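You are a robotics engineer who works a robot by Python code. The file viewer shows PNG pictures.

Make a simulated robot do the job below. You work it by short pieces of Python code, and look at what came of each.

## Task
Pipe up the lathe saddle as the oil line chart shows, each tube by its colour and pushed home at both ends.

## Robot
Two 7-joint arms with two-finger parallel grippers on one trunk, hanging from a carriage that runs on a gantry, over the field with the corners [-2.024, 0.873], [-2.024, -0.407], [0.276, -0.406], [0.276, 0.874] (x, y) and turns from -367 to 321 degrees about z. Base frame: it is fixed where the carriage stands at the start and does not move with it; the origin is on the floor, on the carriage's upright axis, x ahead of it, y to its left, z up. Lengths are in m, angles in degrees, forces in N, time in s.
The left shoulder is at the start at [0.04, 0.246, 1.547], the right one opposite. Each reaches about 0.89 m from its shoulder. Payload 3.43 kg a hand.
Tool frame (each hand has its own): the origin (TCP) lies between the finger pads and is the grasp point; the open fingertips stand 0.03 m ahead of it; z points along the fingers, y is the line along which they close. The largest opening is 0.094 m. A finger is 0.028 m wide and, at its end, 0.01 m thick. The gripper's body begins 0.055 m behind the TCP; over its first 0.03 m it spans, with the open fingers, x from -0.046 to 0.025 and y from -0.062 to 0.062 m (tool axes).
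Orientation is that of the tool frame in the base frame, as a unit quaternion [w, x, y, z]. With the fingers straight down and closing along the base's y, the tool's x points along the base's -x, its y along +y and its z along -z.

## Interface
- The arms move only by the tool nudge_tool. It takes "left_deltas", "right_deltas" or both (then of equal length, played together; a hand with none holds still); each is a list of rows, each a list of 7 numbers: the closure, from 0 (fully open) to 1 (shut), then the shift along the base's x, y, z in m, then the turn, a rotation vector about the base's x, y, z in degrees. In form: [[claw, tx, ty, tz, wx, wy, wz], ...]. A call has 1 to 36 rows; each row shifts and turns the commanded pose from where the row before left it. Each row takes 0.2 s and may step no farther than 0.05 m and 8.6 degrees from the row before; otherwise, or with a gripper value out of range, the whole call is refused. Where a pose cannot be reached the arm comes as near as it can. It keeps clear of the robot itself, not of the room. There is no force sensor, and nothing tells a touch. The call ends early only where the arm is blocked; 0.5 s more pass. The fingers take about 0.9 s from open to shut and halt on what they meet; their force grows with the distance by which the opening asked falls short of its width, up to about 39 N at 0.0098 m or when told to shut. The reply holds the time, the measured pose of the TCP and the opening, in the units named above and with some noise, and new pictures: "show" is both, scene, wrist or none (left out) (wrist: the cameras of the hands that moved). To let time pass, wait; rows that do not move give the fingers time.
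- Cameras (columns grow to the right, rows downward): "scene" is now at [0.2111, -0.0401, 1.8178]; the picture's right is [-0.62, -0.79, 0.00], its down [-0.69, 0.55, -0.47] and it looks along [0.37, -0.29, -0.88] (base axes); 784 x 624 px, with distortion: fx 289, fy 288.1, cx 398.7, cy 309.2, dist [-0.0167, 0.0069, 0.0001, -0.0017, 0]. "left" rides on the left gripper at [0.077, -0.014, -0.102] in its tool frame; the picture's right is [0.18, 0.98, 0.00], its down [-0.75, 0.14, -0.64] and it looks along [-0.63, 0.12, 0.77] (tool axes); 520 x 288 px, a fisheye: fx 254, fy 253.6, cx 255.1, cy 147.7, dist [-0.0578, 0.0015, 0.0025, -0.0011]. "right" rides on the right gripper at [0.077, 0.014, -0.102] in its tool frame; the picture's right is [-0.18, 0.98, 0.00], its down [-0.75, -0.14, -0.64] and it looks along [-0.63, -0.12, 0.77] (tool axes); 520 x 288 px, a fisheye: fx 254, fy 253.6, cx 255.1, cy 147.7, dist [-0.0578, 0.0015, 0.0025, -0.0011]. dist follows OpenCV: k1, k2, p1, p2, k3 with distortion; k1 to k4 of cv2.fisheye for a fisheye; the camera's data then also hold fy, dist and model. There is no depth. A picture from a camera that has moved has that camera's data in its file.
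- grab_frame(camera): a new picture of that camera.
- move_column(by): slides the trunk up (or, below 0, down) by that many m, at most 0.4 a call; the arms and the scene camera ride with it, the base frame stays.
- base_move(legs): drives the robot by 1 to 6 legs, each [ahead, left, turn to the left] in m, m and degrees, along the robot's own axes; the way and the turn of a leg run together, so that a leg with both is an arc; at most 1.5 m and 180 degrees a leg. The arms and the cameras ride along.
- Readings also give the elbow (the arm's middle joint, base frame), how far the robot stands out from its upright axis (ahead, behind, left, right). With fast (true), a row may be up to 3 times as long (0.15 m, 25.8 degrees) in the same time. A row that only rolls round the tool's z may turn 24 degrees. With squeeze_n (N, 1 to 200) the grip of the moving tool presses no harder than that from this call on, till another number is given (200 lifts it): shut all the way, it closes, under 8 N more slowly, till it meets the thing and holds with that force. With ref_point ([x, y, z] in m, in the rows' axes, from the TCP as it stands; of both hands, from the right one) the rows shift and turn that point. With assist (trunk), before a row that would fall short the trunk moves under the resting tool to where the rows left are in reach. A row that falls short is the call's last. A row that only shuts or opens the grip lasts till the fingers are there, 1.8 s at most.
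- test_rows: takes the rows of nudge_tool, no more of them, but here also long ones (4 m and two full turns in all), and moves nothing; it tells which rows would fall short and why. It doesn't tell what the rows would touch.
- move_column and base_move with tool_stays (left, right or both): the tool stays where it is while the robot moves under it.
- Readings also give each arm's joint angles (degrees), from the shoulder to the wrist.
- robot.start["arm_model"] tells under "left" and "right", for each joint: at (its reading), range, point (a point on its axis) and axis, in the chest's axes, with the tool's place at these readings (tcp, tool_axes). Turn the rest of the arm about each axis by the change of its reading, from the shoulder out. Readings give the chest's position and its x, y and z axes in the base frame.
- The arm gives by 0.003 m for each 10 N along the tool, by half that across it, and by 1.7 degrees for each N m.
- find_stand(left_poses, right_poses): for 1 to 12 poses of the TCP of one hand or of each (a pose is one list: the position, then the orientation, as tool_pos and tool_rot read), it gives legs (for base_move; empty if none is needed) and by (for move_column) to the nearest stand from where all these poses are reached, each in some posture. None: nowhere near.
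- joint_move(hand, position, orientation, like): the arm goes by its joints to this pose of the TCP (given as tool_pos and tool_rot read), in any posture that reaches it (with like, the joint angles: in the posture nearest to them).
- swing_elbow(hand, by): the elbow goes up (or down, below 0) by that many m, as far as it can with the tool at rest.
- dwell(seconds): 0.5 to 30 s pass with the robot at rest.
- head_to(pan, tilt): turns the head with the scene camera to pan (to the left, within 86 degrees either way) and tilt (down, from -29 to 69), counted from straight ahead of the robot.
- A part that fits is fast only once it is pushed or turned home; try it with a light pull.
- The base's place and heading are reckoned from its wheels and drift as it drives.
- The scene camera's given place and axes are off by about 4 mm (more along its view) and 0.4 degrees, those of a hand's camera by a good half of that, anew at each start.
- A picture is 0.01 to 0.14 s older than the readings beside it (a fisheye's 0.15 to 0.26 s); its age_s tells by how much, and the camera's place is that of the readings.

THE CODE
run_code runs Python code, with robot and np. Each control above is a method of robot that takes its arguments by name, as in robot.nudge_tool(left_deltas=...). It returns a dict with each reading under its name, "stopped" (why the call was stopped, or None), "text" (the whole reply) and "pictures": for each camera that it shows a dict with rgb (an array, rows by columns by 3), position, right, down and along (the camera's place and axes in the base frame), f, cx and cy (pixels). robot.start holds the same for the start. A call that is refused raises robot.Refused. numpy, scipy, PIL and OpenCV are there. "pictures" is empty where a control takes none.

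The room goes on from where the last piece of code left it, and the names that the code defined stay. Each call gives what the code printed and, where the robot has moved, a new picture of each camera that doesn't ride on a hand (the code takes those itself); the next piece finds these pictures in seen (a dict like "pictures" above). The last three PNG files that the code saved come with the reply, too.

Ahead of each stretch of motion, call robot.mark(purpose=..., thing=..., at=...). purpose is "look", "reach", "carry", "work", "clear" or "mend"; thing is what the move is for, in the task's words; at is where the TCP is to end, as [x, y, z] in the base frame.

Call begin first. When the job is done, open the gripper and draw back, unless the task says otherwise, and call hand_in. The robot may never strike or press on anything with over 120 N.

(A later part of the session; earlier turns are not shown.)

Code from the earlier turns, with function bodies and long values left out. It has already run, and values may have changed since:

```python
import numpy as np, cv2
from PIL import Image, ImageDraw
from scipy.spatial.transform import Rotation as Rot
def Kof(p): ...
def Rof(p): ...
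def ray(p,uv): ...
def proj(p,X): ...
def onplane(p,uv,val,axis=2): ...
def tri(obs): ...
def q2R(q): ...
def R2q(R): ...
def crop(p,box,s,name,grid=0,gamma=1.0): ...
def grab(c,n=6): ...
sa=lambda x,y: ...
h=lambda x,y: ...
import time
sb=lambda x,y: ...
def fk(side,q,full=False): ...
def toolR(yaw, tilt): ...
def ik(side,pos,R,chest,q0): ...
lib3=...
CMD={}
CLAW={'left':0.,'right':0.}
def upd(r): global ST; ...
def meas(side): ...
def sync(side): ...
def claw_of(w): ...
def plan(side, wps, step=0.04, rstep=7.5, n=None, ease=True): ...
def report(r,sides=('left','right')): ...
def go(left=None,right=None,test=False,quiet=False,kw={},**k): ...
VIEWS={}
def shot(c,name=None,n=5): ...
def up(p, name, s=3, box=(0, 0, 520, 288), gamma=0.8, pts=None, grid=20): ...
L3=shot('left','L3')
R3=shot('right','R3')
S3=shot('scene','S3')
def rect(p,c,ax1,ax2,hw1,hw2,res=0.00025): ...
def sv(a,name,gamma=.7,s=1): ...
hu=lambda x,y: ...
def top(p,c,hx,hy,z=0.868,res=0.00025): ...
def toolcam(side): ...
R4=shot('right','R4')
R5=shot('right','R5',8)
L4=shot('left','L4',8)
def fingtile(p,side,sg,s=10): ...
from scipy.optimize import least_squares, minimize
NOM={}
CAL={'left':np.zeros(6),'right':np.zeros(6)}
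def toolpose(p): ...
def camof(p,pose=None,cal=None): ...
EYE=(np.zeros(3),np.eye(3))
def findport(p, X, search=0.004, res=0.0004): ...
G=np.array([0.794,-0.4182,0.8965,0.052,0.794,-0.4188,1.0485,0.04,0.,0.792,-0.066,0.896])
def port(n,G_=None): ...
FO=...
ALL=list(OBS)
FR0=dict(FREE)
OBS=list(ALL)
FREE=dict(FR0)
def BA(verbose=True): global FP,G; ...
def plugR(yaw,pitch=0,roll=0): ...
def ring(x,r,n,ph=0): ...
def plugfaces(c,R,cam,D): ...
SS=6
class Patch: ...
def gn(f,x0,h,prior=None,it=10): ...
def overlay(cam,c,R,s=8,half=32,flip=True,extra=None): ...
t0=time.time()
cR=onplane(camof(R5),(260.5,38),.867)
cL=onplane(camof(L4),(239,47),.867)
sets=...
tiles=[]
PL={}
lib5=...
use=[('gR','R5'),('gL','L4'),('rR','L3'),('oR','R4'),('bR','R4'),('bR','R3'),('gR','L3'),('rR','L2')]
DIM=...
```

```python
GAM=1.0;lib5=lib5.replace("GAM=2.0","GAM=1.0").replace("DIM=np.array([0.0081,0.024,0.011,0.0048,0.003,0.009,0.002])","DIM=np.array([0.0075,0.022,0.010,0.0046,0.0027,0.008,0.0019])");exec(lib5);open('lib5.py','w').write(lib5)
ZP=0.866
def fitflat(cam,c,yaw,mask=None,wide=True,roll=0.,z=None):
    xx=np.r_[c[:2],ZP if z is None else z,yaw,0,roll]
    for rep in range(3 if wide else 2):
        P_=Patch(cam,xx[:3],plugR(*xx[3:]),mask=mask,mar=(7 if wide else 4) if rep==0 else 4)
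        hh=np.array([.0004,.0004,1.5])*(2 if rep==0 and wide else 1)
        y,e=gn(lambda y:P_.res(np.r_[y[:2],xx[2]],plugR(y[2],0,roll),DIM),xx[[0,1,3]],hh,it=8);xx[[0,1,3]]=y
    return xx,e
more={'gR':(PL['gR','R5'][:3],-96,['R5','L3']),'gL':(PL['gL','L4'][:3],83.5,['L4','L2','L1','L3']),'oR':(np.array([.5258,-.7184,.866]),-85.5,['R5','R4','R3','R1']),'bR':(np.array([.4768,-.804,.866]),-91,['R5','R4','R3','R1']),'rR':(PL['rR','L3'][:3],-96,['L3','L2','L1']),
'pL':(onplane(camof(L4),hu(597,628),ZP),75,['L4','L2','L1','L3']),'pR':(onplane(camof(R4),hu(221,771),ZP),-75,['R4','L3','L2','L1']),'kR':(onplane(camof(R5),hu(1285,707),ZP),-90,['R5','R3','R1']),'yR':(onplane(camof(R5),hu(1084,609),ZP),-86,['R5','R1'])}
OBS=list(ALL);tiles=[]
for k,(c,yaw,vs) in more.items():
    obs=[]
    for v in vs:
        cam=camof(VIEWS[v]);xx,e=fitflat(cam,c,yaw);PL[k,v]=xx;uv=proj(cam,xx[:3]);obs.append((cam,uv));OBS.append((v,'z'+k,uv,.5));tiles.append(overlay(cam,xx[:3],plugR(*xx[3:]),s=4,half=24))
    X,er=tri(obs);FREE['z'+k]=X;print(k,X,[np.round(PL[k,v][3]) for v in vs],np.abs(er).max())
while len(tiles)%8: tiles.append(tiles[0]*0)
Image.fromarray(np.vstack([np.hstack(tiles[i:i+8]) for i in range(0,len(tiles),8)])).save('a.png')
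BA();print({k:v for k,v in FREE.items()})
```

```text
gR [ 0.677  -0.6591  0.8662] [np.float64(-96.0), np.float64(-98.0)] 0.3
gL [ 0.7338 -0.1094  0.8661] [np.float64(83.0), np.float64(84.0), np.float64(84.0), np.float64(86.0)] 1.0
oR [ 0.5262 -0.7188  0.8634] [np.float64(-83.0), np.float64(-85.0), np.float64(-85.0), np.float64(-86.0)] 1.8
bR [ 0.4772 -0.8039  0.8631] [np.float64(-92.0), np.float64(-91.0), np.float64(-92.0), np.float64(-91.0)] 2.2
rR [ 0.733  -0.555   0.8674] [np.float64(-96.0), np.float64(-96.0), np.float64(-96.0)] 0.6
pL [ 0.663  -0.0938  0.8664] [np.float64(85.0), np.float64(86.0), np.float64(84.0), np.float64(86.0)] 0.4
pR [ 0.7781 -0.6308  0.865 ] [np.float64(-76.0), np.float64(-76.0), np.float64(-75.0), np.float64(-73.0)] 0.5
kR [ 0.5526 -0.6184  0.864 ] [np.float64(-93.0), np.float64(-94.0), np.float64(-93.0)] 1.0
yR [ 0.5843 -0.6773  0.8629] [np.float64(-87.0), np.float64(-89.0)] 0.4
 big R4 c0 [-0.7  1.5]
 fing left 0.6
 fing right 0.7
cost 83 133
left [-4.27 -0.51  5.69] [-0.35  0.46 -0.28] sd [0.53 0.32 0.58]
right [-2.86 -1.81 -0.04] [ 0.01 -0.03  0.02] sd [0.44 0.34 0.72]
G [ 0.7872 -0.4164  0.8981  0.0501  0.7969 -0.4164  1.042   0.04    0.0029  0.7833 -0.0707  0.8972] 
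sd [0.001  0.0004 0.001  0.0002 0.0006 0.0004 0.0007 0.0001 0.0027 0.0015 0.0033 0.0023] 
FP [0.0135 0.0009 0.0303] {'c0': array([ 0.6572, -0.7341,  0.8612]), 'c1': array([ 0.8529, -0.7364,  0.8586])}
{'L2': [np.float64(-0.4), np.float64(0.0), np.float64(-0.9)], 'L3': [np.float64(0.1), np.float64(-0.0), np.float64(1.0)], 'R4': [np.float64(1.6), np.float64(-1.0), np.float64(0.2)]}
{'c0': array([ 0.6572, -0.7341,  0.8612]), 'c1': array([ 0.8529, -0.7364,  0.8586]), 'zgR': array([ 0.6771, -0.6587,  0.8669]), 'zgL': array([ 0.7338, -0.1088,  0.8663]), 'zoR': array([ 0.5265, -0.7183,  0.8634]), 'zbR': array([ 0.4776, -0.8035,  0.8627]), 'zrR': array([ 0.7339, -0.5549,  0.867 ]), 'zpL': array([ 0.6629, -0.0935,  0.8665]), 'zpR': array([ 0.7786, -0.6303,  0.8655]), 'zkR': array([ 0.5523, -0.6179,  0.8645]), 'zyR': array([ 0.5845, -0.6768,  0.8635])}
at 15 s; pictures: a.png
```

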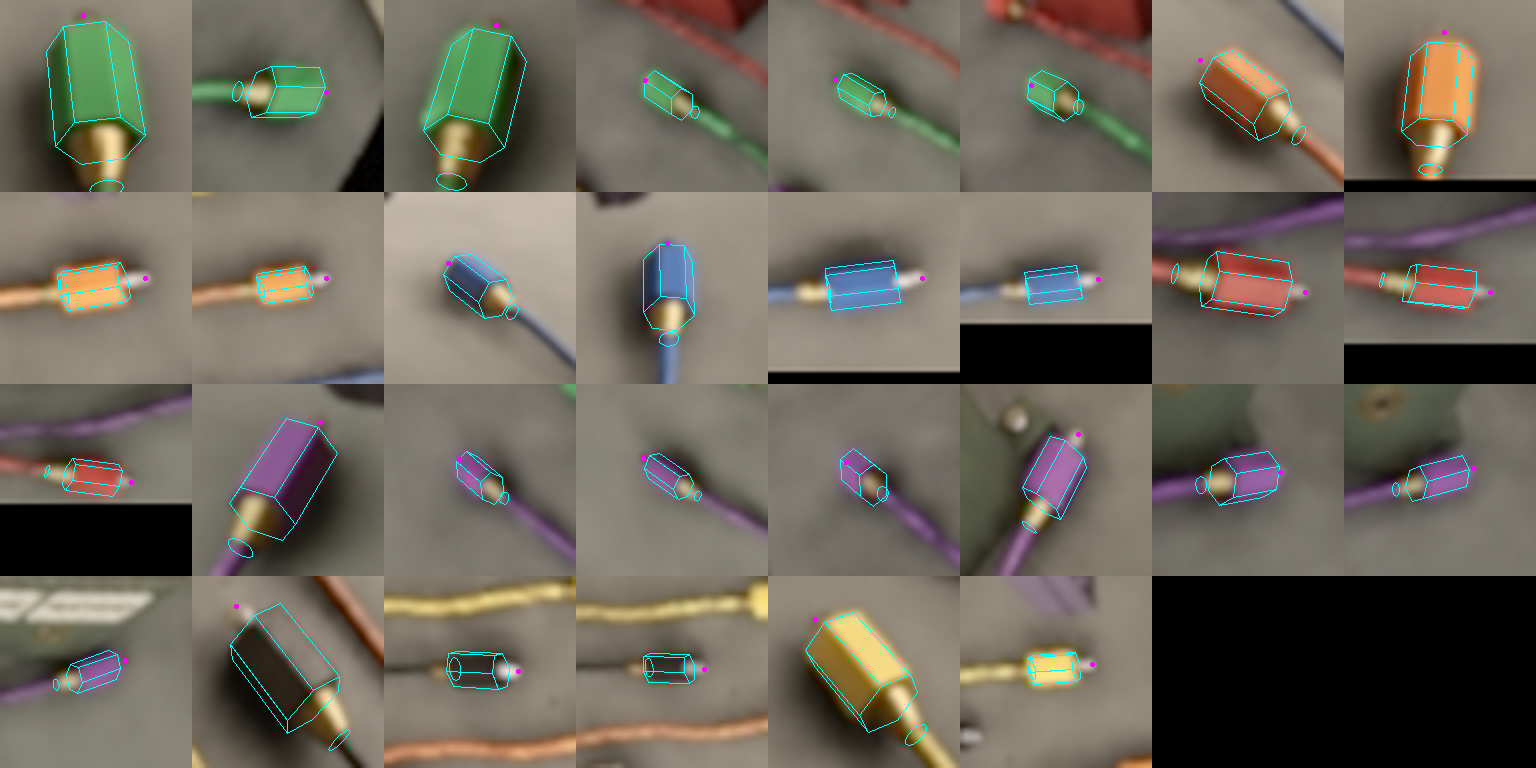

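```python
lib6=r'''
TILT=18.
def inhand_nom(tilt=None,fw=0.0167,upz=0.0052):
    a=np.radians(TILT if tilt is None else tilt);f=np.array([-np.cos(a),0,np.sin(a)]);u=np.array([-np.sin(a),0,-np.cos(a)])
    return np.array([0.0135,0,0.0303])+fw*f+upz*u
def grasp_pose(c,yaw,tilt=None,**k):
    R=toolR(yaw,TILT if tilt is None else tilt);return np.array(c[:3])-R@inhand_nom(tilt,**k),R
def look(side,name=None,n=6):
    p=shot(side,name,n);p['tp']=toolpose(p);CMD[side]=p['tp'];return camof(p)
def fingermask(side,w):
    c=camof(L3 if side=='left' else R3,EYE);m=np.ones((288,520),np.uint8)
    for sg in(1,-1):
        y0=sg*(w/2+0.0005)
        for (za,zb,t,hx) in((0.0305,0.005,0.011,0.014),(0.008,-0.055,0.02,0.0145)):
            V=proj(c,[(x,y,z) for x in(-hx,hx) for y in(y0,y0+sg*t) for z in(za,zb)])
            cv2.fillConvexPoly(m,cv2.convexHull(np.round(V*16).astype(np.int32)),0,shift=4)
    return cv2.erode(m,np.ones((3,3),np.uint8))>0
'''
exec(lib6);open('lib6.py','w').write(lib6)
cl=look('left');cr=look('right')
xl,e=fitflat(cl,PL['gL','L4'],83.5,wide=False);xr,e2=fitflat(cr,PL['gR','R5'],-96,wide=False);print(xl,xr)
gl=grasp_pose(xl,79);gr=grasp_pose(xr,xr[3]);print(gl[0],gr[0])
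robot.mark(purpose='reach',thing='green tube',at=list(map(float,gr[0])))
dz=np.array([0,0,1.])
go(left=[(gl[0]+.02*dz,gl[1],claw_of(.03)),(gl[0]+.002*dz,gl[1],claw_of(.03))],right=[(gr[0]+.02*dz,gr[1],claw_of(.03)),(gr[0]+.002*dz,gr[1],claw_of(.03))],step=.018)
cl=look('left','L6');cr=look('right','R6');tiles=[]
for s,c,x,g in(('left',cl,xl,gl),('right',cr,xr,gr)):
    y,e=fitflat(c,x,x[3],mask=fingermask(s,c['w']),wide=False);print(s,y,e,'shift',(y-x)[:2]*1000,'tool-goal',(CMD[s][0]-g[0])*1000)
    PL['now',s]=y;tiles.append(overlay(c,y[:3],plugR(*y[3:]),s=8,half=45))
Image.fromarray(np.hstack(tiles)).save('a.png')
```

```text
[ 0.7336 -0.1084  0.866  83.5123  0.      0.    ] [  0.6772  -0.6593   0.866  -96.324    0.       0.    ]
[ 0.7311 -0.1214  0.8938] [ 0.6787 -0.6462  0.8938]
left t 16.6 pos [ 0.733  -0.122   0.8979] err mm [ 1.9 -0.6  2.1] rot [ 0.21 -0.04  0.24] w 0.0296 q [26.1, 2.5, -22.7, 58.0, 46.6, -81.5, 52.4]
right t 16.6 pos [ 0.681  -0.6442  0.8961] err mm [2.3 2.  0.3] rot [-0.11 -0.21 -0.21] w 0.0302 q [18.7, 10.4, -27.0, 72.2, 22.5, -93.7, 95.9]
left [ 0.7365 -0.1062  0.866  73.7182  0.      0.    ] 3.337312096567046 shift [2.8751 2.1761] tool-goal [ 1.1967 -0.3787  4.0905]
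right [  0.6764  -0.6614   0.866  -96.0694   0.       0.    ] 2.2876257640139976 shift [-0.8163 -2.0554] tool-goal [2.2883 1.2698 2.2353]
at 17 s; pictures: scene, a.png
```

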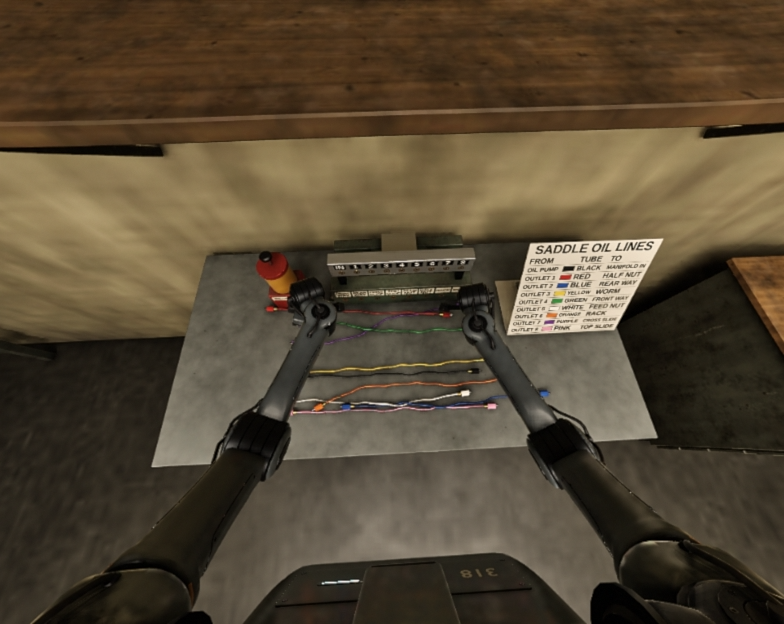

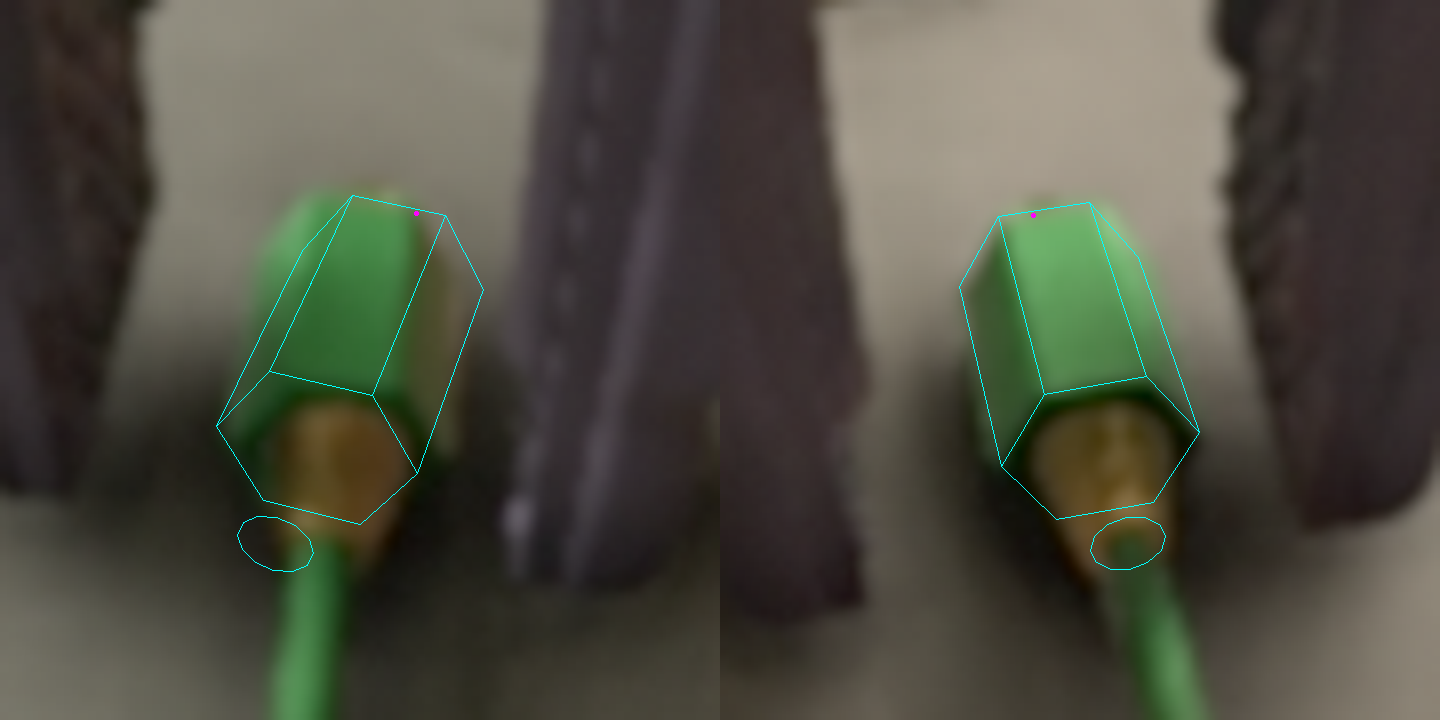

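```python
old=lib5[lib5.index("    def res(s,c,R,D,img=False):"):lib5.index("def gn(")]
new=r'''    def res(s,c,R,D,img=False):
        lab=np.zeros((s.h*SS,s.w*SS),np.uint8);F=plugfaces(c,R,s.cam,D)
        for q,l in F: cv2.fillConvexPoly(lab,np.round(((q-s.lo+.5)*SS-.5)*16).astype(np.int32),int(l),shift=4)
        ls=[0]+sorted(set(l for q,l in F));cov=[cv2.resize((lab==l).astype(np.float32),(s.w,s.h),interpolation=cv2.INTER_AREA) for l in ls]
        a,b=proj(s.cam,[c,c+R[:,0]*0.011])-s.lo;yy,xx=np.nonzero(s.m);ramp=np.clip(((xx-a[0])*(b-a)[0]+(yy-a[1])*(b-a)[1])/((b-a)@(b-a)+4),-1.5,1.5)
        fi=[i for i,l in enumerate(ls[1:]) if l<=6];n1=len(ls)-1;nb=s.B.shape[1];n=n1+nb+len(fi)
        Lm=np.zeros((n,n));grp=[fi,[i for i,l in enumerate(ls[1:]) if 9<=l<22],list(range(n1,n1+nb)),list(range(n1+nb,n))]
        out=[]
        for ch,sig,wts in((0,s.sig,(.02,.05,.08,1.)),(1,s.sig*1.5,(.1,.3,2.,3.))):
            C=np.array([cv2.GaussianBlur(a_,(0,0),sig)[s.m] for a_ in cov]).T
            A=np.c_[C[:,1:],s.B*C[:,:1],C[:,1:][:,fi]*ramp[:,None]];L=Lm.copy()
            for g,wt in zip(grp,wts):
                if g: L[np.ix_(g,g)]+=wt*(np.eye(len(g))-1/len(g))
            Y=s.y@np.array([[.3,.59,.11]]).T if ch==0 else s.y@np.array([[.7,-.59,-.11],[-.3,-.59,.89]]).T
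            k=np.linalg.solve(A.T@A+L+1e-4*np.eye(n),A.T@Y);out.append(A@k-Y)
        e=np.c_[out[0]*1.2,out[1]*1.5]/(s.y.mean()+.1)
        return (e/np.sqrt(1+np.abs(e)/.1)).ravel()
'''
lib5=lib5.replace(old,new);exec(lib5);open('lib5.py','w').write(lib5)
def fit6(cam,x0,sd,mask=None,reps=2,mar=4):
    # x0: centre, yaw, pitch, roll;  sd: prior widths (0 = fixed)
    x=np.array(x0,float);sd=np.array(sd,float);fr=sd>0;H=np.array([.0003,.0003,.0003,1.,1.5,3.])
    for rep in range(reps):
        P_=Patch(cam,x[:3],plugR(*x[3:]),mask=mask,mar=mar)
        def f(y):
            z=x.copy();z[fr]=y;return P_.res(z[:3],plugR(*z[3:]),DIM)
        y,e=gn(f,x[fr],H[fr],prior=(np.array(x0)[fr],sd[fr]),it=10);x[fr]=y
    return x,e
tiles=[]
for s,c,x,v0 in(('left',cl,xl,'L4'),('right',cr,xr,'R5')):
    c0=camof(VIEWS[v0]);y0,e=fit6(c0,x,[.003,.003,0,5,0,0]);print(v0,y0,e);print('  free z',*fit6(c0,y0,[.01,.01,.01,5,0,0]))
    m=fingermask(s,c['w']);y,e=fit6(c,x,[.003,.003,0,3,0,0],m);print(s,y,e);y2,e=fit6(c,y,[.01,.01,.01,3,0,0],m);print('  free z',y2,e)
    print('  tri',tri([(c0,proj(c0,y0[:3])),(c,proj(c,y2[:3]))]))
    tiles+=[overlay(c,y[:3],plugR(*y[3:]),s=6,half=33),overlay(c,y2[:3],plugR(*y2[3:]),s=6,half=33)]
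Image.fromarray(np.hstack(tiles)).save('a.png')
for k,v0,v1,yaw in(('pL','L4','L6',85),('kR','R5','R6',-93),('yR','R5','R6',-87),('oR','R5','R6',-85)):
    o=[]
    for v in(v0,v1):
        c=camof(VIEWS[v]);y,e=fit6(c,np.r_[PL[k,v0][:3],yaw,0,0],[.005,.005,0,3,0,0],mar=5,reps=3);o.append((c,proj(c,y[:3])));print(k,v,y[:4],round(e,2))
    print('  tri',tri(o))
```

```text
L4 [ 0.7337 -0.1083  0.866  83.5495  0.      0.    ] 2.0160028764791913
  free z [ 0.7335 -0.1112  0.8696 83.6949  0.      0.    ] 1.7641285954370454
left [ 0.7359 -0.1061  0.866  83.9277  0.      0.    ] 2.4491391423340656
  free z [ 0.7359 -0.1061  0.866  83.9277  0.      0.    ] 2.446382422351205
  tri (array([ 0.7344, -0.1145,  0.8734]), [array([-1.3, -0.3]), array([1.7, 0.3])])
R5 [  0.677   -0.6593   0.866  -96.4697   0.       0.    ] 1.1648789147670915
  free z [  0.677   -0.6593   0.866  -96.4839   0.       0.    ] 1.1512051892839126
right [  0.6764  -0.6609   0.866  -97.3023   0.       0.    ] 1.188741564186641
  free z [  0.6765  -0.6604   0.8665 -97.4367   0.       0.    ] 1.1746838841199563
  tri (array([ 0.6775, -0.6561,  0.8703]), [array([0.1, 0. ]), array([-0.2, -0. ])])
pL L4 [ 0.6626 -0.093   0.866  85.0153] 1.22
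pL L6 [ 0.6641 -0.0909  0.866  84.8899] 1.55
  tri (array([ 0.6648, -0.0949,  0.8687]), [array([-1.3,  0.2]), array([ 1.6, -0.3])])
kR R5 [  0.5537  -0.6173   0.866  -93.1993] 1.29
kR R6 [  0.5522  -0.6187   0.866  -92.1256] 2.3
  tri (array([ 0.5571, -0.6159,  0.8694]), [array([0.3, 0.2]), array([-0.4, -0.2])])
yR R5 [  0.5861  -0.6746   0.866  -86.8231] 2.41
yR R6 [  0.5847  -0.6764   0.866  -86.4384] 2.3
  tri (array([ 0.589 , -0.6714,  0.8698]), [array([0.2, 0.1]), array([-0.2, -0.1])])
oR R5 [  0.5293  -0.7151   0.866  -84.7767] 1.36
oR R6 [  0.528   -0.7171   0.866  -84.5919] 1.65
  tri (array([ 0.5326, -0.7121,  0.8688]), [array([0.2, 0.1]), array([-0.2, -0.1])])
at 17 s; pictures: a.png
```

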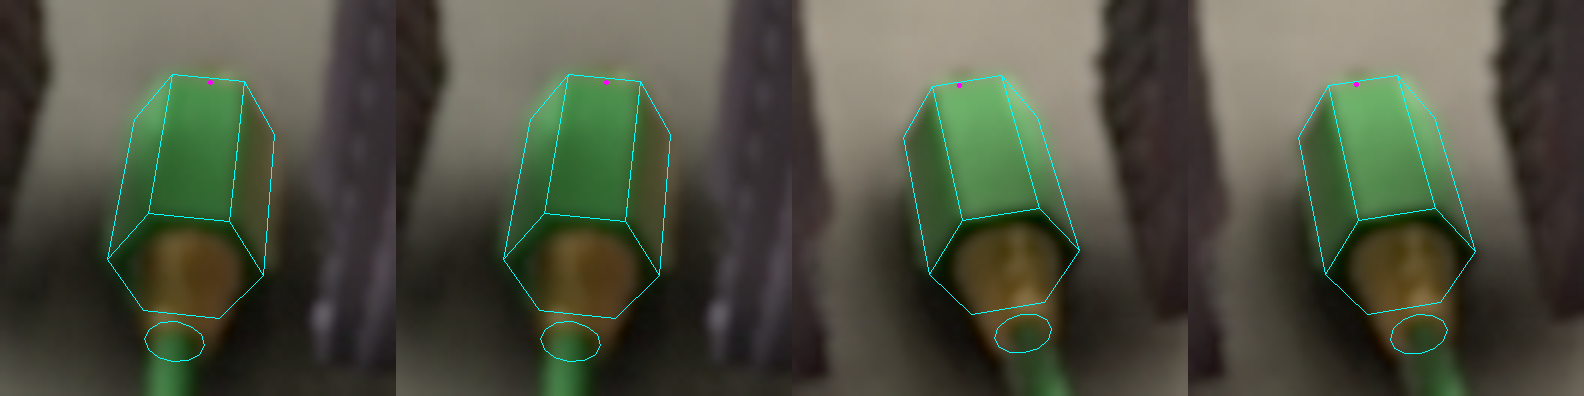

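```python
xl2,_=fit6(cl,np.r_[.7359,-.1072,.867,84,0,0],[.003,.003,0,3,0,0],fingermask('left',cl['w']))
xr2,_=fit6(cr,np.r_[.6764,-.6598,.867,-97,0,0],[.003,.003,0,3,0,0],fingermask('right',cr['w']))
gl=grasp_pose(xl2,80);gr=grasp_pose(xr2,-96.7);print((gl[0]-CMD['left'][0])*1000,(gr[0]-CMD['right'][0])*1000)
def closerows(side,g):
    rows,end,_=plan(side,[(g[0],g[1],None)],n=1); CMD[side]=end; CLAW[side]=1.
    return rows+[[1.,0,0,0,0,0,0]]
r=robot.nudge_tool(left_deltas=closerows('left',gl),right_deltas=closerows('right',gr));upd(r);report(r)
cl=look('left','L7');cr=look('right','R7');tiles=[]
for s,c,x,g in(('left',cl,xl2,gl),('right',cr,xr2,gr)):
    y,e=fit6(c,x,[.003,.003,.002,3,0,0],fingermask(s,c['w']));t,R=c['tp'];print(s,y,e,R.T@(y[:3]-t),inhand_nom())
    tiles.append(overlay(c,y[:3],plugR(*y[3:]),s=8,half=45))
Image.fromarray(np.hstack(tiles)).save('a.png')
```

```text
[ 1.2334  1.5964 -3.0905] [-2.8014 -1.7228 -1.2353]
left t 17.4 pos [ 0.7321 -0.1204  0.8952] err mm [-1.5 -0.2  0.4] rot [-0.2  -0.16 -0.3 ] w 0.0141 q [26.1, 2.2, -21.3, 57.4, 45.9, -80.7, 52.5]
right t 17.4 pos [ 0.6792 -0.6477  0.8951] err mm [ 1.  -1.1  0.3] rot [-0.11 -0.21  0.17] w 0.0143 q [18.4, 10.7, -26.8, 72.5, 22.6, -93.7, 95.8]
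left [ 0.734  -0.0999  0.8605 84.2199  0.      0.    ] 4.71392435724023 [-0.0087  0.002   0.0388] [-0.004   0.      0.0305]
right [  0.6776  -0.6573   0.8695 -97.3766   0.       0.    ] 4.462020648716254 [-0.0014 -0.0004  0.0274] [-0.004   0.      0.0305]
at 17 s; pictures: scene, a.png
```

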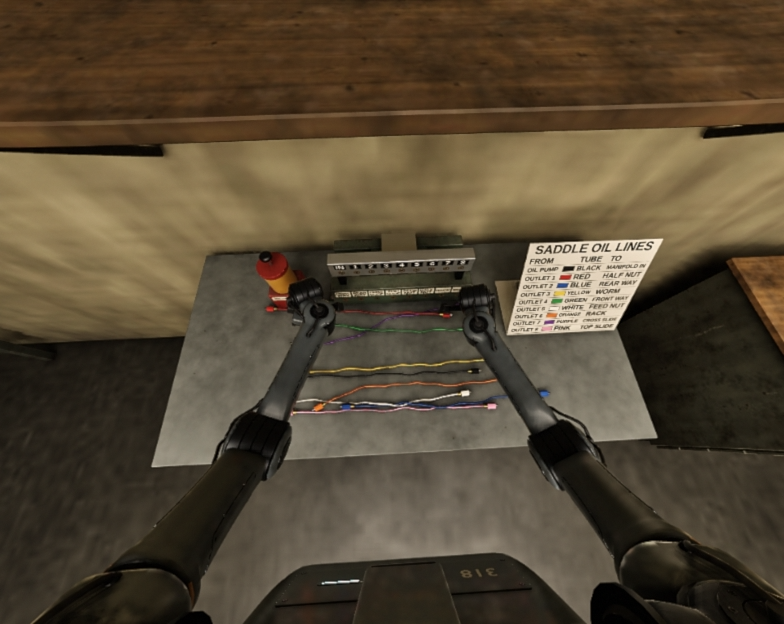

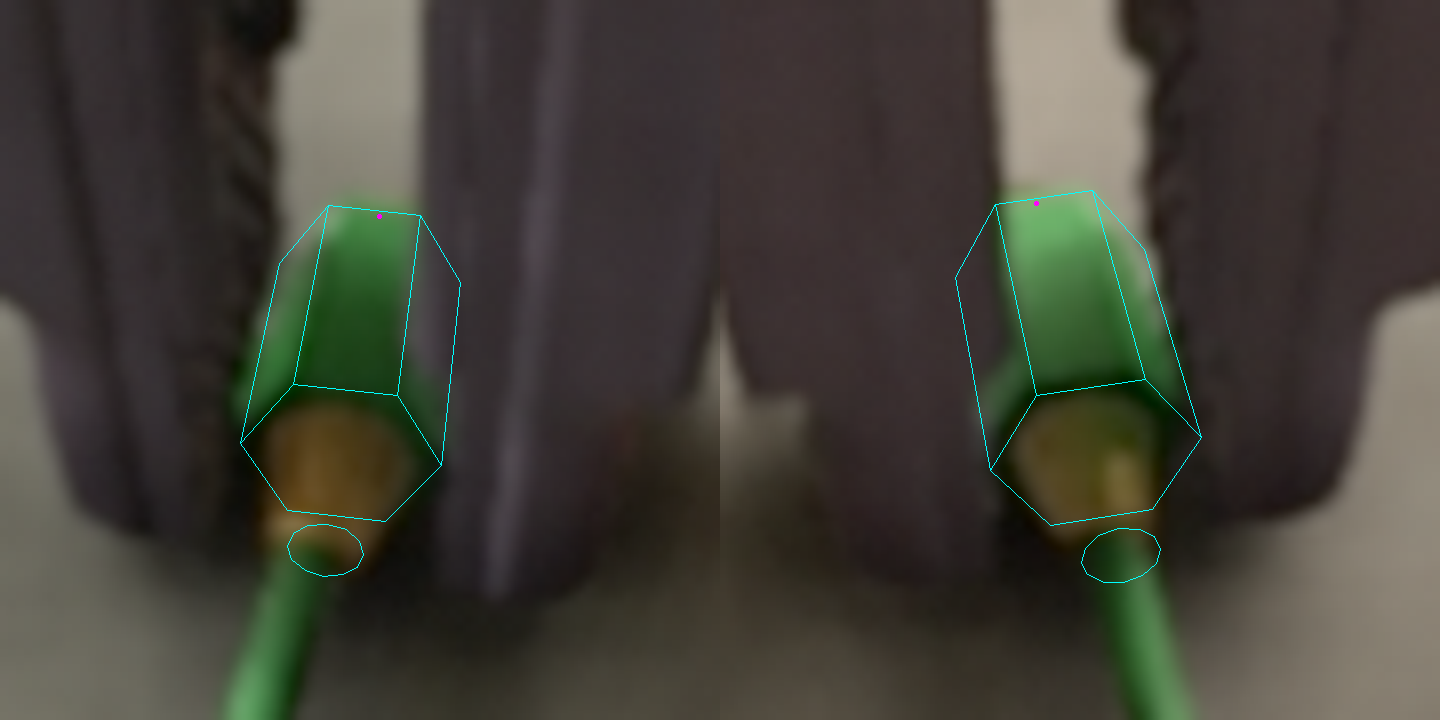

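```python
def plug_in_tool(tilt=None):
    return toolR(0,TILT if tilt is None else tilt).T   # plug axes in the tool frame (x = pin)
def hold_pose(c,yaw,off=None,tilt=None):
    R=toolR(yaw,TILT if tilt is None else tilt);return np.array(c,float)-R@(inhand_nom() if off is None else off),R
tiles=[]
for s,c in(('left',cl),('right',cr)):
    t,R=c['tp'];o=overlay(c,t+R@inhand_nom(),R@plug_in_tool(),s=8,half=40);tiles.append(o)
Image.fromarray(np.hstack(tiles)).save('a.png')
print([onplane(S3,u,.86) for u in((207,255),(152,466))])
P0=port('S0');print(P0)
wr=[hold_pose((0.672,-0.63,0.92),-90),hold_pose((0.665,-0.47,0.95),-50),hold_pose((0.69,-0.29,0.93),-8),hold_pose(P0+[-0.05,0,0.003],0)]
wl=[hold_pose((0.71,-0.10,0.915),80),hold_pose((0.70,0.0,0.95),80),hold_pose((0.715,0.11,0.94),80),hold_pose((0.72,0.15,0.92),80)]
go(left=wl,right=wr,test=True,step=.03)
```

```text
[array([1.0127, 0.2493, 0.86  ]), array([0.3568, 0.2489, 0.86  ])]
[ 0.7867 -0.2412  0.8981]
18 rows: every row is in reach
at 17 s; pictures: scene, a.png
```

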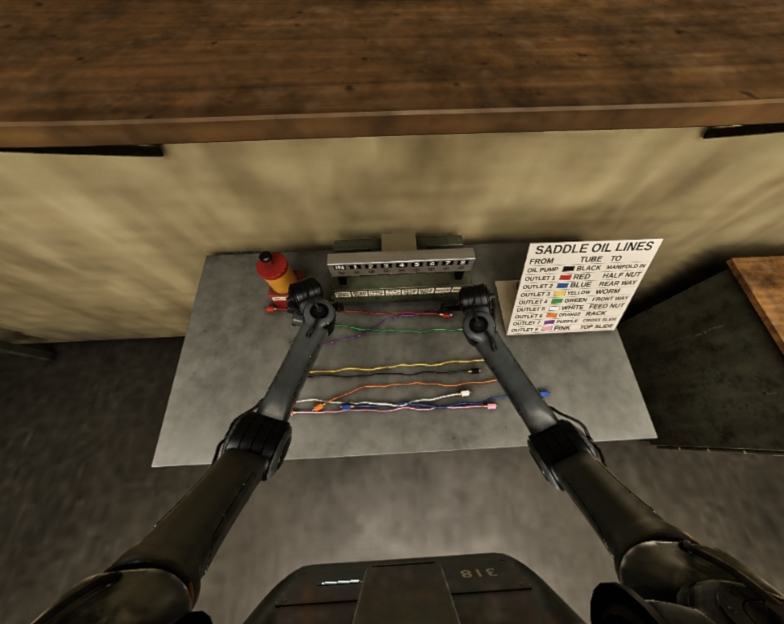

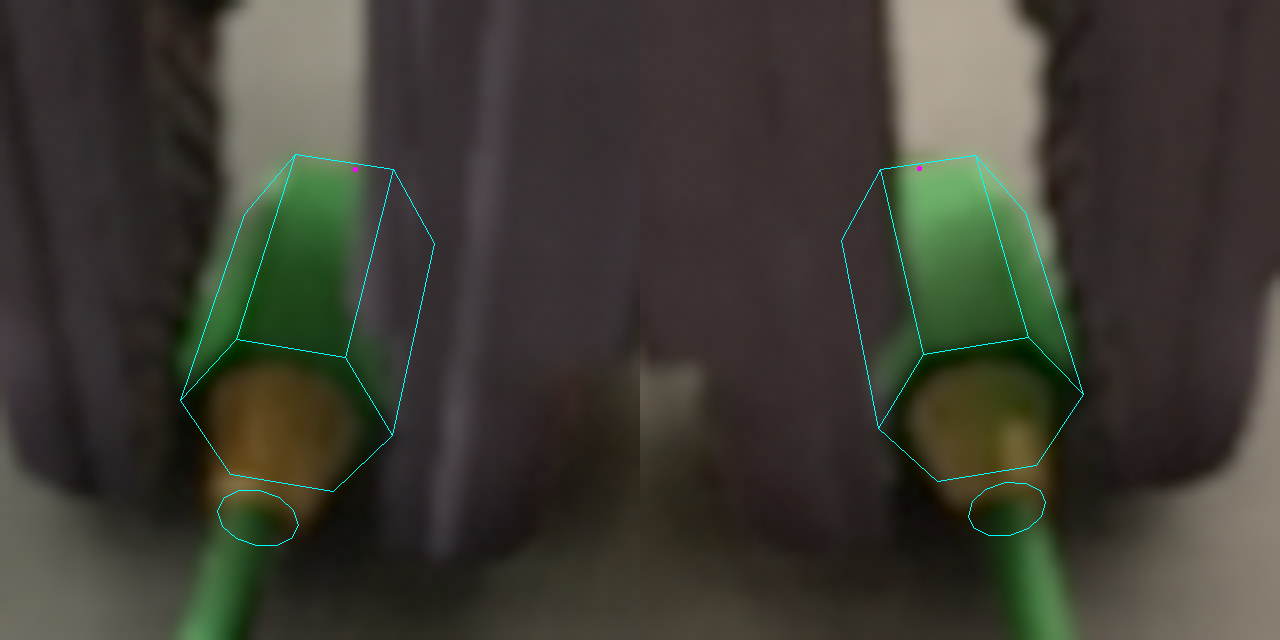

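```python
lib3=lib3.replace("def plan(side,wps,step=0.04,rstep=7.5,n=None,ease=True):","def plan(side,wps,step=0.04,rstep=7.5,n=None,ease=True,knots=None):").replace("    s=np.array(s); fp=","    s=np.array(s if knots is None else knots,float); fp=")
exec(lib3[lib3.index("def plan("):lib3.index("def report(")]);open('lib3.py','w').write(lib3)
def trace(side,wps,**k):
    rows=plan(side,wps,**k)[0];p,R=CMD[side];out=[]
    for r_ in rows: p=p+r_[1:4];R=Rot.from_rotvec(np.radians(r_[4:])).as_matrix()@R;out.append(p+R@inhand_nom())
    return np.array(out)
kn=[0,2.5,8.5,15,17.5]
a=trace('left',wl,knots=kn);b=trace('right',wr,knots=kn);print(len(a),len(b),np.linalg.norm(a-b,axis=1))
robot.mark(purpose='carry',thing='green tube to FRONT WAY',at=list(map(float,wr[-1][0])))
go(left=wl,right=wr,knots=kn)
cr=look('right','R8',8);cl=look('left','L8')
t,R=cr['tp'];pts=[proj(cr,port(n)) for n in('S0','S1','S2','P')]+[proj(cr,t+R@inhand_nom()+R@plug_in_tool()@[.019,0,0])]
up(cr,'a.png',pts=pts)
Image.fromarray(overlay(cr,t+R@inhand_nom(),R@plug_in_tool(),s=10,half=45,extra=port('S0'))).save('b.png')
```

```text
20 20 [0.5519 0.543  0.5331 0.5227 0.5131 0.5041 0.4954 0.4867 0.4777 0.4681 0.4576 0.4465 0.4353 0.4245 0.4146 0.406  0.3995 0.395  0.3924 0.392 ]
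left t 22.5 pos [0.7182 0.138  0.9462] err mm [ 0.5  1.  -1.6] rot [0.32 0.23 0.1 ] w 0.0141 q [26.5, 15.1, 6.3, 59.9, 37.9, -79.5, 30.3]
right t 22.5 pos [ 0.7196 -0.2436  0.9316] err mm [-3.9 -2.4  2.8] rot [-0.12  0.17 -0.71] w 0.0143 q [42.2, -18.9, -52.5, 37.5, -20.7, -65.9, 74.1]
at 23 s; pictures: scene, a.png, b.png
```

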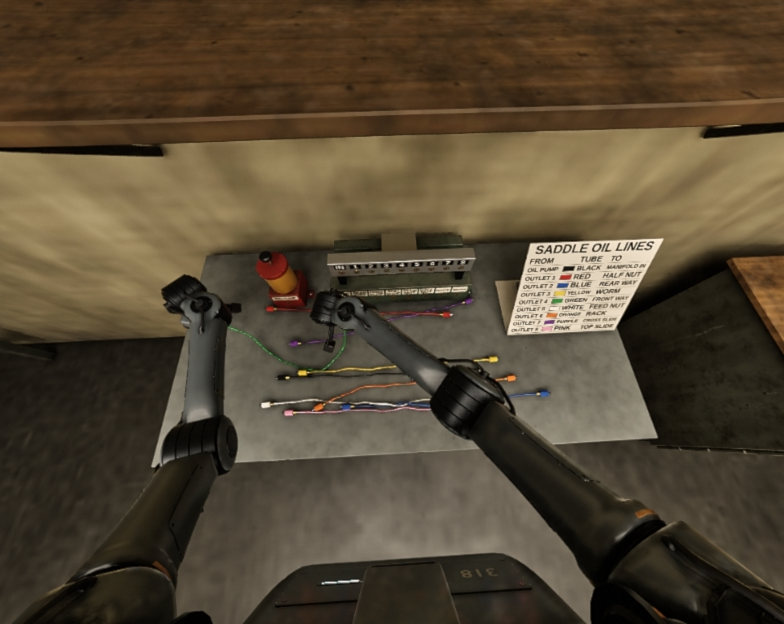

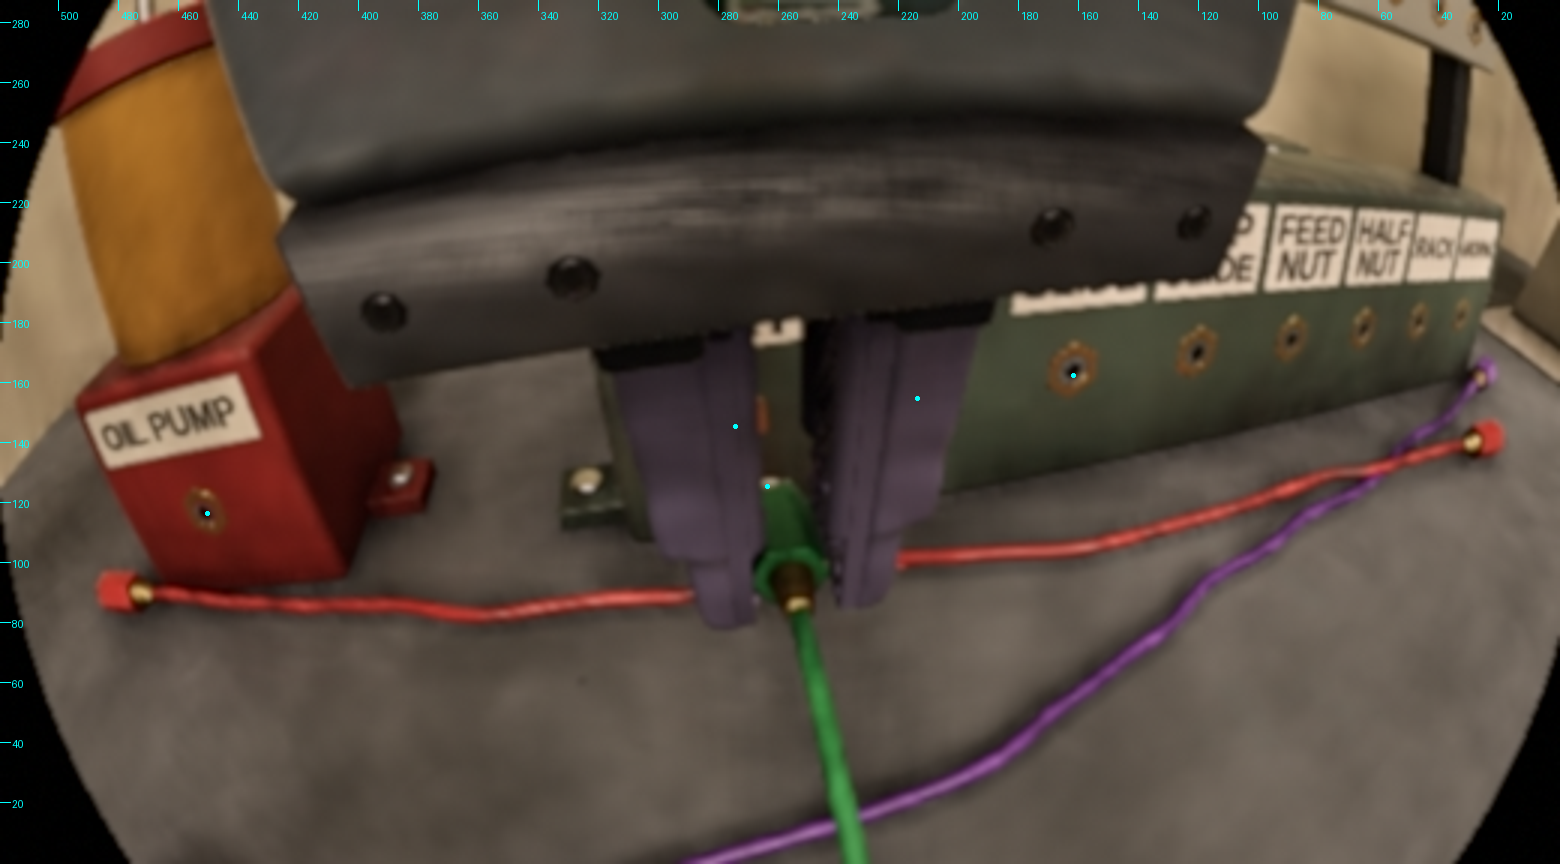

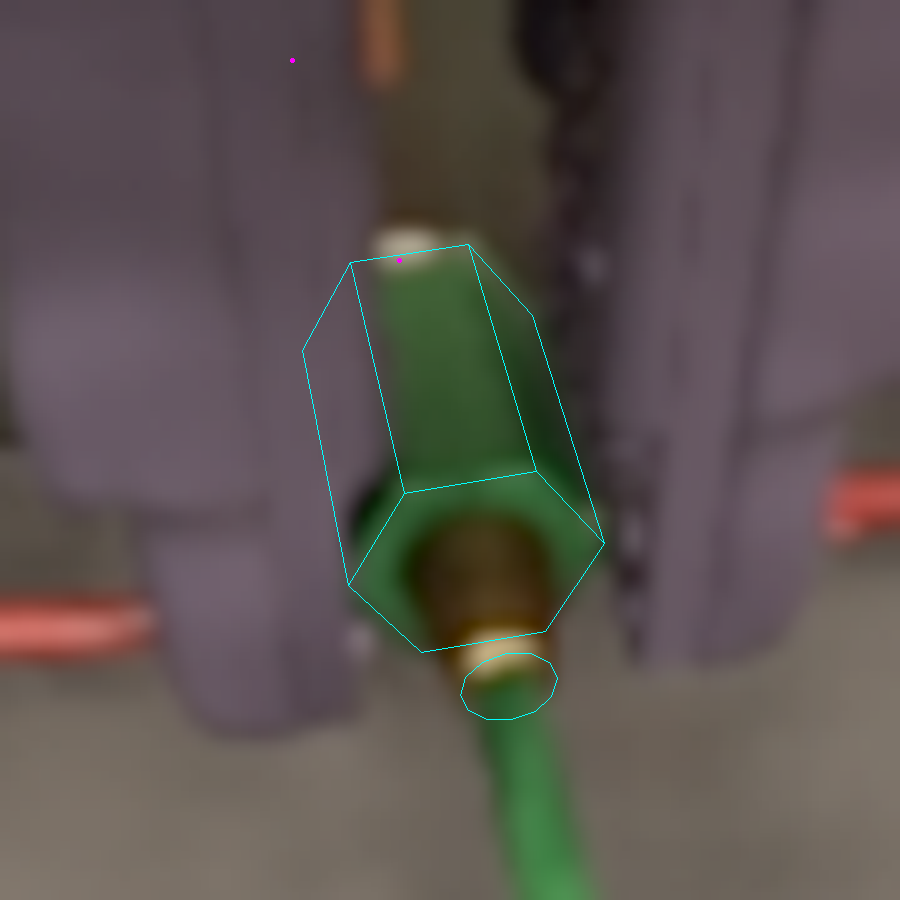

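```python
lib7=r'''
def handmask(side,w):
    m=fingermask(side,w).astype(np.uint8)
    poly={'left':[(100,170),(410,203),(432,260),(432,288),(55,288),(62,205)],'right':[(400,155),(108,192),(92,238),(80,288),(452,288),(432,205)]}[side]
    cv2.fillPoly(m,[np.array(poly,np.int32)],0)
    yy,xx=np.mgrid[:288,:520];m[np.hypot(xx-255,yy-148)>248]=0
    return m>0
TAKEN=set()
def seeports(cam,search=0.005,names=None):
    m=handmask(cam['cam'],cam['w']);out=[]
    for n in names or ['P']+['S%d'%i for i in range(8)]+['M%d'%i for i in range(9)]:
        if n in TAKEN: continue
        X=port(n);d=X-cam['position']
        if d[0]<0.4*np.linalg.norm(d) or d@cam['along']<0: continue
        uv=np.round(proj(cam,X+ring(0,.009,8))).astype(int)
        if uv.min()<2 or uv[:,0].max()>517 or uv[:,1].max()>285 or not m[uv[:,1],uv[:,0]].all(): continue
        Y,u,s=findport(cam,X,search=search)
        if s>0.6: out.append((n,u,s))
    return out
def locate(cam,obs=None,verbose=True):
    obs=obs or seeports(cam);t,R=cam['tp']
    pose=lambda x:(t+x[:3],Rot.from_rotvec(x[3:]).as_matrix()@R)
    X=np.array([port(o[0]) for o in obs]);U=np.array([o[1] for o in obs]);W=np.array([.3 if o[2]>1 else .5 for o in obs])[:,None]
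    f=lambda x:np.r_[((proj(camof(cam,pose(x)),X)-U)/W).ravel(),x[:3]/.0015,x[3:]/np.radians(.15)]
    s=least_squares(f,np.zeros(6),loss='soft_l1',f_scale=1.5,x_scale=.001)
    if verbose: print('locate',[(o[0],round(o[2],1)) for o in obs],'d',np.round(s.x[:3]*1000,1),np.round(np.degrees(s.x[3:]),2),'res max',np.round(np.abs(s.fun[:-6].reshape(-1,2)*W).max(),2))
    return pose(s.x),obs
'''
exec(lib7);open('lib7.py','w').write(lib7)
pose,obs=locate(cr)
for n,u,s in obs: print(n,np.round(u,1),np.round(u-proj(cr,port(n)),1),np.round(u-proj(camof(cr,pose),port(n)),1))
OBS+=[('R8',n,u,.3 if s>1 else .5) for n,u,s in obs if n!='P']+[('R8','P',np.array(hu(206,510)),.5)]
for k,v,y in(('gL','L6',None),): pass
import types
src=None
def BA(verbose=True,st=.0011):
    global G,FP
    vn=sorted(set(o[0] for o in OBS)); fn=sorted(FREE); base={v:toolpose(VIEWS[v]) for v in vn}
    byv={v:[o for o in OBS if o[0]==v] for v in vn}
    def unpack(x):
        cal={'left':x[:6],'right':x[6:12]}; g=x[12:24]; fp=x[24:27]; fr={n:x[27+3*i:30+3*i] for i,n in enumerate(fn)}; o=27+3*len(fn)
        dv={v:x[o+6*i:o+6*i+6] for i,v in enumerate(vn)}; return cal,g,fp,fr,dv
    def f(x,show=False):
        cal,g,fp,fr,dv=unpack(x); R_=[]
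        for v in vn:
            c=camof(VIEWS[v],(base[v][0]+dv[v][:3],Rot.from_rotvec(dv[v][3:]).as_matrix()@base[v][1]),cal[VIEWS[v]['cam']])
            e=proj(c,[fr[o[1]] if o[1] in fr else port(o[1],g) for o in byv[v]])-np.array([o[2] for o in byv[v]]); s=np.array([o[3] for o in byv[v]])
            R_.append((e/s[:,None]).ravel())
            if show:
                for o,ee in zip(byv[v],e):
                    if np.abs(ee).max()>2*o[3]: print(' big',v,o[1],np.round(ee,1))
        for s in cal:
            F=[o for o in FO if o[0]==s]; e=proj(camof(L3 if s=='left' else R3,EYE,cal[s]),[[sx*fp[0],sy*(w/2+fp[1]),fp[2]] for _,w,sy,sx,uv in F])-np.array([o[4] for o in F]);R_.append(e.ravel()/.5)
            R_+=[NOM[s][1]@cal[s][:3]/[.002,.002,.004],cal[s][3:]/np.radians(.25)]
        R_.append((fp-[.014,.001,.03])/[.0005,.002,.0005])
        for v in vn: R_+=[dv[v][:3]/st,dv[v][3:]/np.radians(.12)]
        zs=np.array([fr[n][2] for n in fn if n[0]=='z']);R_.append((zs-zs.mean())/.0003)
        R_.append([g[8]/.01,(g[3]-.05)/.0002,(g[7]-.04)/.0001,(g[1]-g[5])/.001,(g[11]-g[2])/.002])
        return np.concatenate(R_)
    x0=np.r_[CAL['left'],CAL['right'],G,.014,.002,.03,np.concatenate([FREE[n] for n in fn]),np.zeros(6*len(vn))]
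    s=least_squares(f,x0,loss='soft_l1',f_scale=2,x_scale=.001,max_nfev=12)
    cal,g,FP,fr,dv=unpack(s.x); CAL.update({k:v.copy() for k,v in cal.items()});G=g.copy();FREE.update(fr)
    for v in vn: VIEWS[v]['tp']=(base[v][0]+dv[v][:3],Rot.from_rotvec(dv[v][3:]).as_matrix()@base[v][1])
    sd=np.sqrt(np.diag(np.linalg.inv(s.jac.T@s.jac)))
    if verbose:
        f(s.x,True);print('cost',round(2*s.cost),len(s.fun)-len(x0))
        for i,k in enumerate(cal): print(k,np.round(cal[k][:3]*1000,2),np.round(np.degrees(cal[k][3:]),2),'sd',np.round(sd[6*i:6*i+3]*1000,2))
        print('G',G,'\nsd',sd[12:24],'\nFP',FP,'plug z',np.mean([fr[n][2] for n in fn if n[0]=='z']))
        print({v:np.round(dv[v][:3]*1000,1).tolist() for v in vn[-14:]})
BA()
c2=camof(VIEWS['R8']);t,R=c2['tp'];tip=t+R@(inhand_nom()+plug_in_tool()@[.019,0,0]);print('tip-port',(tip-port('S0'))*1000,'reading-tp',(toolpose(VIEWS['R8'])[0]-t)*1000)
Image.fromarray(overlay(c2,t+R@inhand_nom(),R@plug_in_tool(),s=10,half=45,extra=port('S0')+ring(0,.008,16))).save('b.png')
```

```text
locate [('P', 0.7), ('S2', 1.6), ('S3', 1.3), ('S4', 1.1), ('S5', 1.0), ('S6', 0.9), ('S7', 0.7)] d [ 0.1 -0.1 -1.1] [ 0.03  0.01 -0.09] res max 0.52
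P [451.2 116.4] [0.8 0.1] [ 0.1 -0.5]
S2 [161.7 163.9] [0.  1.6] [-0.   0.4]
S3 [120.4 169.8] [-0.   1.3] [-0.   0.1]
S4 [ 89.  174.3] [0.1 1. ] [ 0.1 -0.1]
S5 [ 65.  177.9] [0. 1.] [ 0. -0.]
S6 [ 46.6 180.4] [-0.1  0.8] [-0.1 -0.2]
S7 [ 32.4 182.4] [0.  0.7] [-0.  -0.3]
cost 67 157
left [-3.59 -0.13  5.4 ] [-0.2   0.25 -0.23] sd [0.58 0.37 0.71]
right [-2.24 -1.59 -0.3 ] [ 0.1 -0.2 -0. ] sd [0.5  0.34 0.79]
G [ 0.7871 -0.4167  0.8988  0.0501  0.7967 -0.4164  1.0426  0.04    0.0028  0.7841 -0.0702  0.8971] 
sd [0.0008 0.0006 0.0009 0.0001 0.0008 0.0006 0.0009 0.0001 0.0023 0.0015 0.0021 0.0014] 
FP [0.0135 0.001  0.0301] plug z 0.8659324878695799
{'L1': [-0.4, 1.2, -0.1], 'L2': [-0.8, 0.2, -0.8], 'L3': [-0.2, 0.1, 1.1], 'L4': [0.6, 0.0, -0.1], 'R1': [-0.0, 0.6, -0.2], 'R3': [-0.6, 0.4, -0.5], 'R4': [2.3, -2.3, 0.7], 'R5': [-0.0, -0.7, 1.2], 'R8': [-0.2, -0.1, -1.1]}
tip-port [-34.8475  -3.2454   3.3851] reading-tp [0.2488 0.1403 1.1288]
at 23 s; pictures: b.png
```

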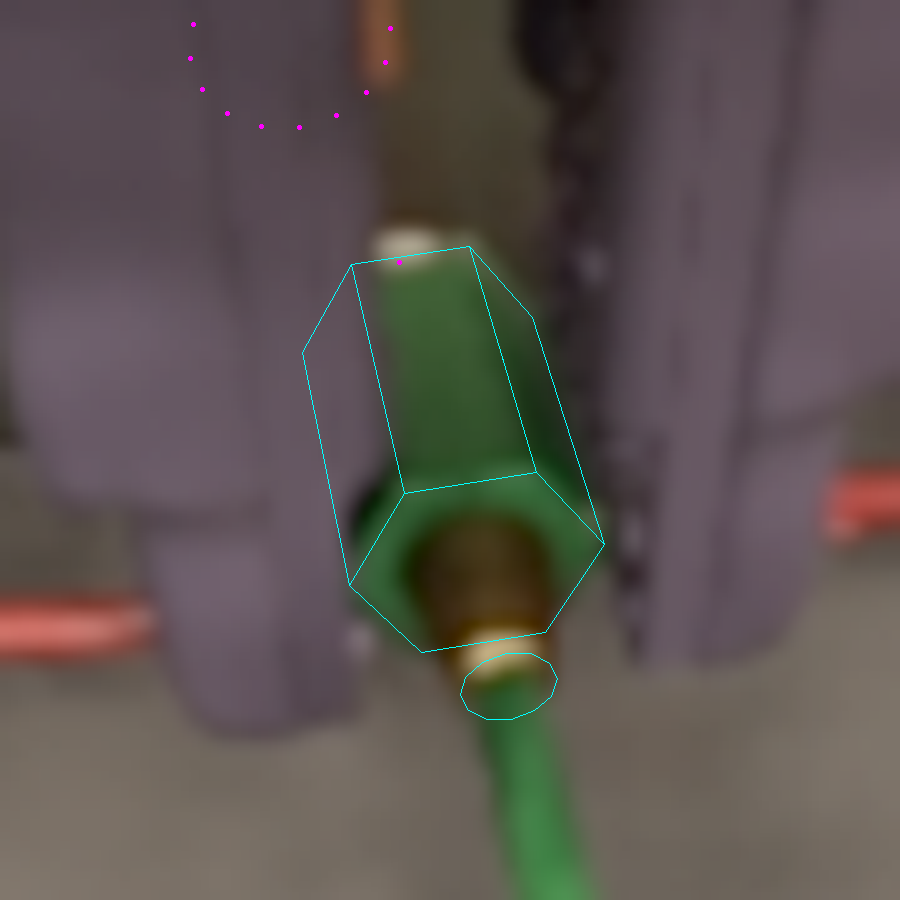

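```python
lib8=r'''
HOLD={}
def tipoff(side):
    c,Rp=HOLD[side];return c+Rp@[.019,0,0]
def aim_pose(side,n,gap,dy=0,dz=0):
    c,Rp=HOLD[side];R=Rot.from_euler('z',G[8]).as_matrix()@Rp.T
    return port(n)+[-gap,dy,dz]-R@tipoff(side),R
NV=[20]
def check(side,n,pic='a.png',keep=True,s=9):
    NV[0]+=1;name=side[0].upper()+str(NV[0]);cam=look(side,name,8)
    pose,obs=locate(cam);VIEWS[name]['tp']=pose;cam=camof(cam,pose);cam['tp']=pose;CMD[side]=pose
    if keep: OBS.extend((name,m,u,.3 if s_>1 else .5) for m,u,s_ in obs if s_>.8)
    t,R=pose;c,Rp=HOLD[side];e=(t+R@tipoff(side)-port(n))*1000;ax=(R@Rp)[:,0]
    print(name,'tip-port mm',np.round(e,1),'axis yaw/pitch',np.round(np.degrees([np.arctan2(ax[1],ax[0]),np.arcsin(ax[2])]),1),'w',cam['w'])
    if pic:
        a=np.array(up(cam,None,s=2,pts=[proj(cam,port(m)) for m in [n]+[o[0] for o in obs]],grid=40))
        b=overlay(cam,t+R@c,R@Rp,s=8,half=36,extra=port(n)+ring(0,.008,12))
        Image.fromarray(np.hstack([a,b])).save(pic)
    return cam,e/1000
'''
exec(lib8);open('lib8.py','w').write(lib8)
HOLD['right']=(inhand_nom(),plug_in_tool())
CMD['right']=VIEWS['R8']['tp']
a=aim_pose('right','S0',.015);b=aim_pose('right','S0',.003)
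go(right=[a,b],step=.012,test=True)
go(right=[a,b],step=.012)
cam,e=check('right','S0')
```

```text
4 rows: right hand would fall short: row 1, 2, 3, 4 (row 1: the arm would meet the robot's body; short by 0.004 m and 0.0 degrees; the last pose is in reach with the trunk moved by -0.15 m; with assist the robot looks for a place from which the rows are in reach)
right t 23.0 pos [ 0.7203 -0.243   0.9307] err mm [-31.1  -1.6   4.1] rot [-0.33  0.28 -1.02] w 0.0143 q [42.5, -19.3, -52.4, 36.5, -20.5, -65.5, 73.8]
locate [('P', 0.7), ('S2', 1.5), ('S3', 1.2), ('S4', 1.1), ('S5', 1.0), ('S6', 0.8), ('S7', 0.6)] d [ 0.1 -1.  -0.1] [ 0.17  0.   -0.08] res max 0.65
R21 tip-port mm [-34.   -3.4   3.2] axis yaw/pitch [-0.9 -0.3] w 0.0143
at 23 s; pictures: scene, a.png
```

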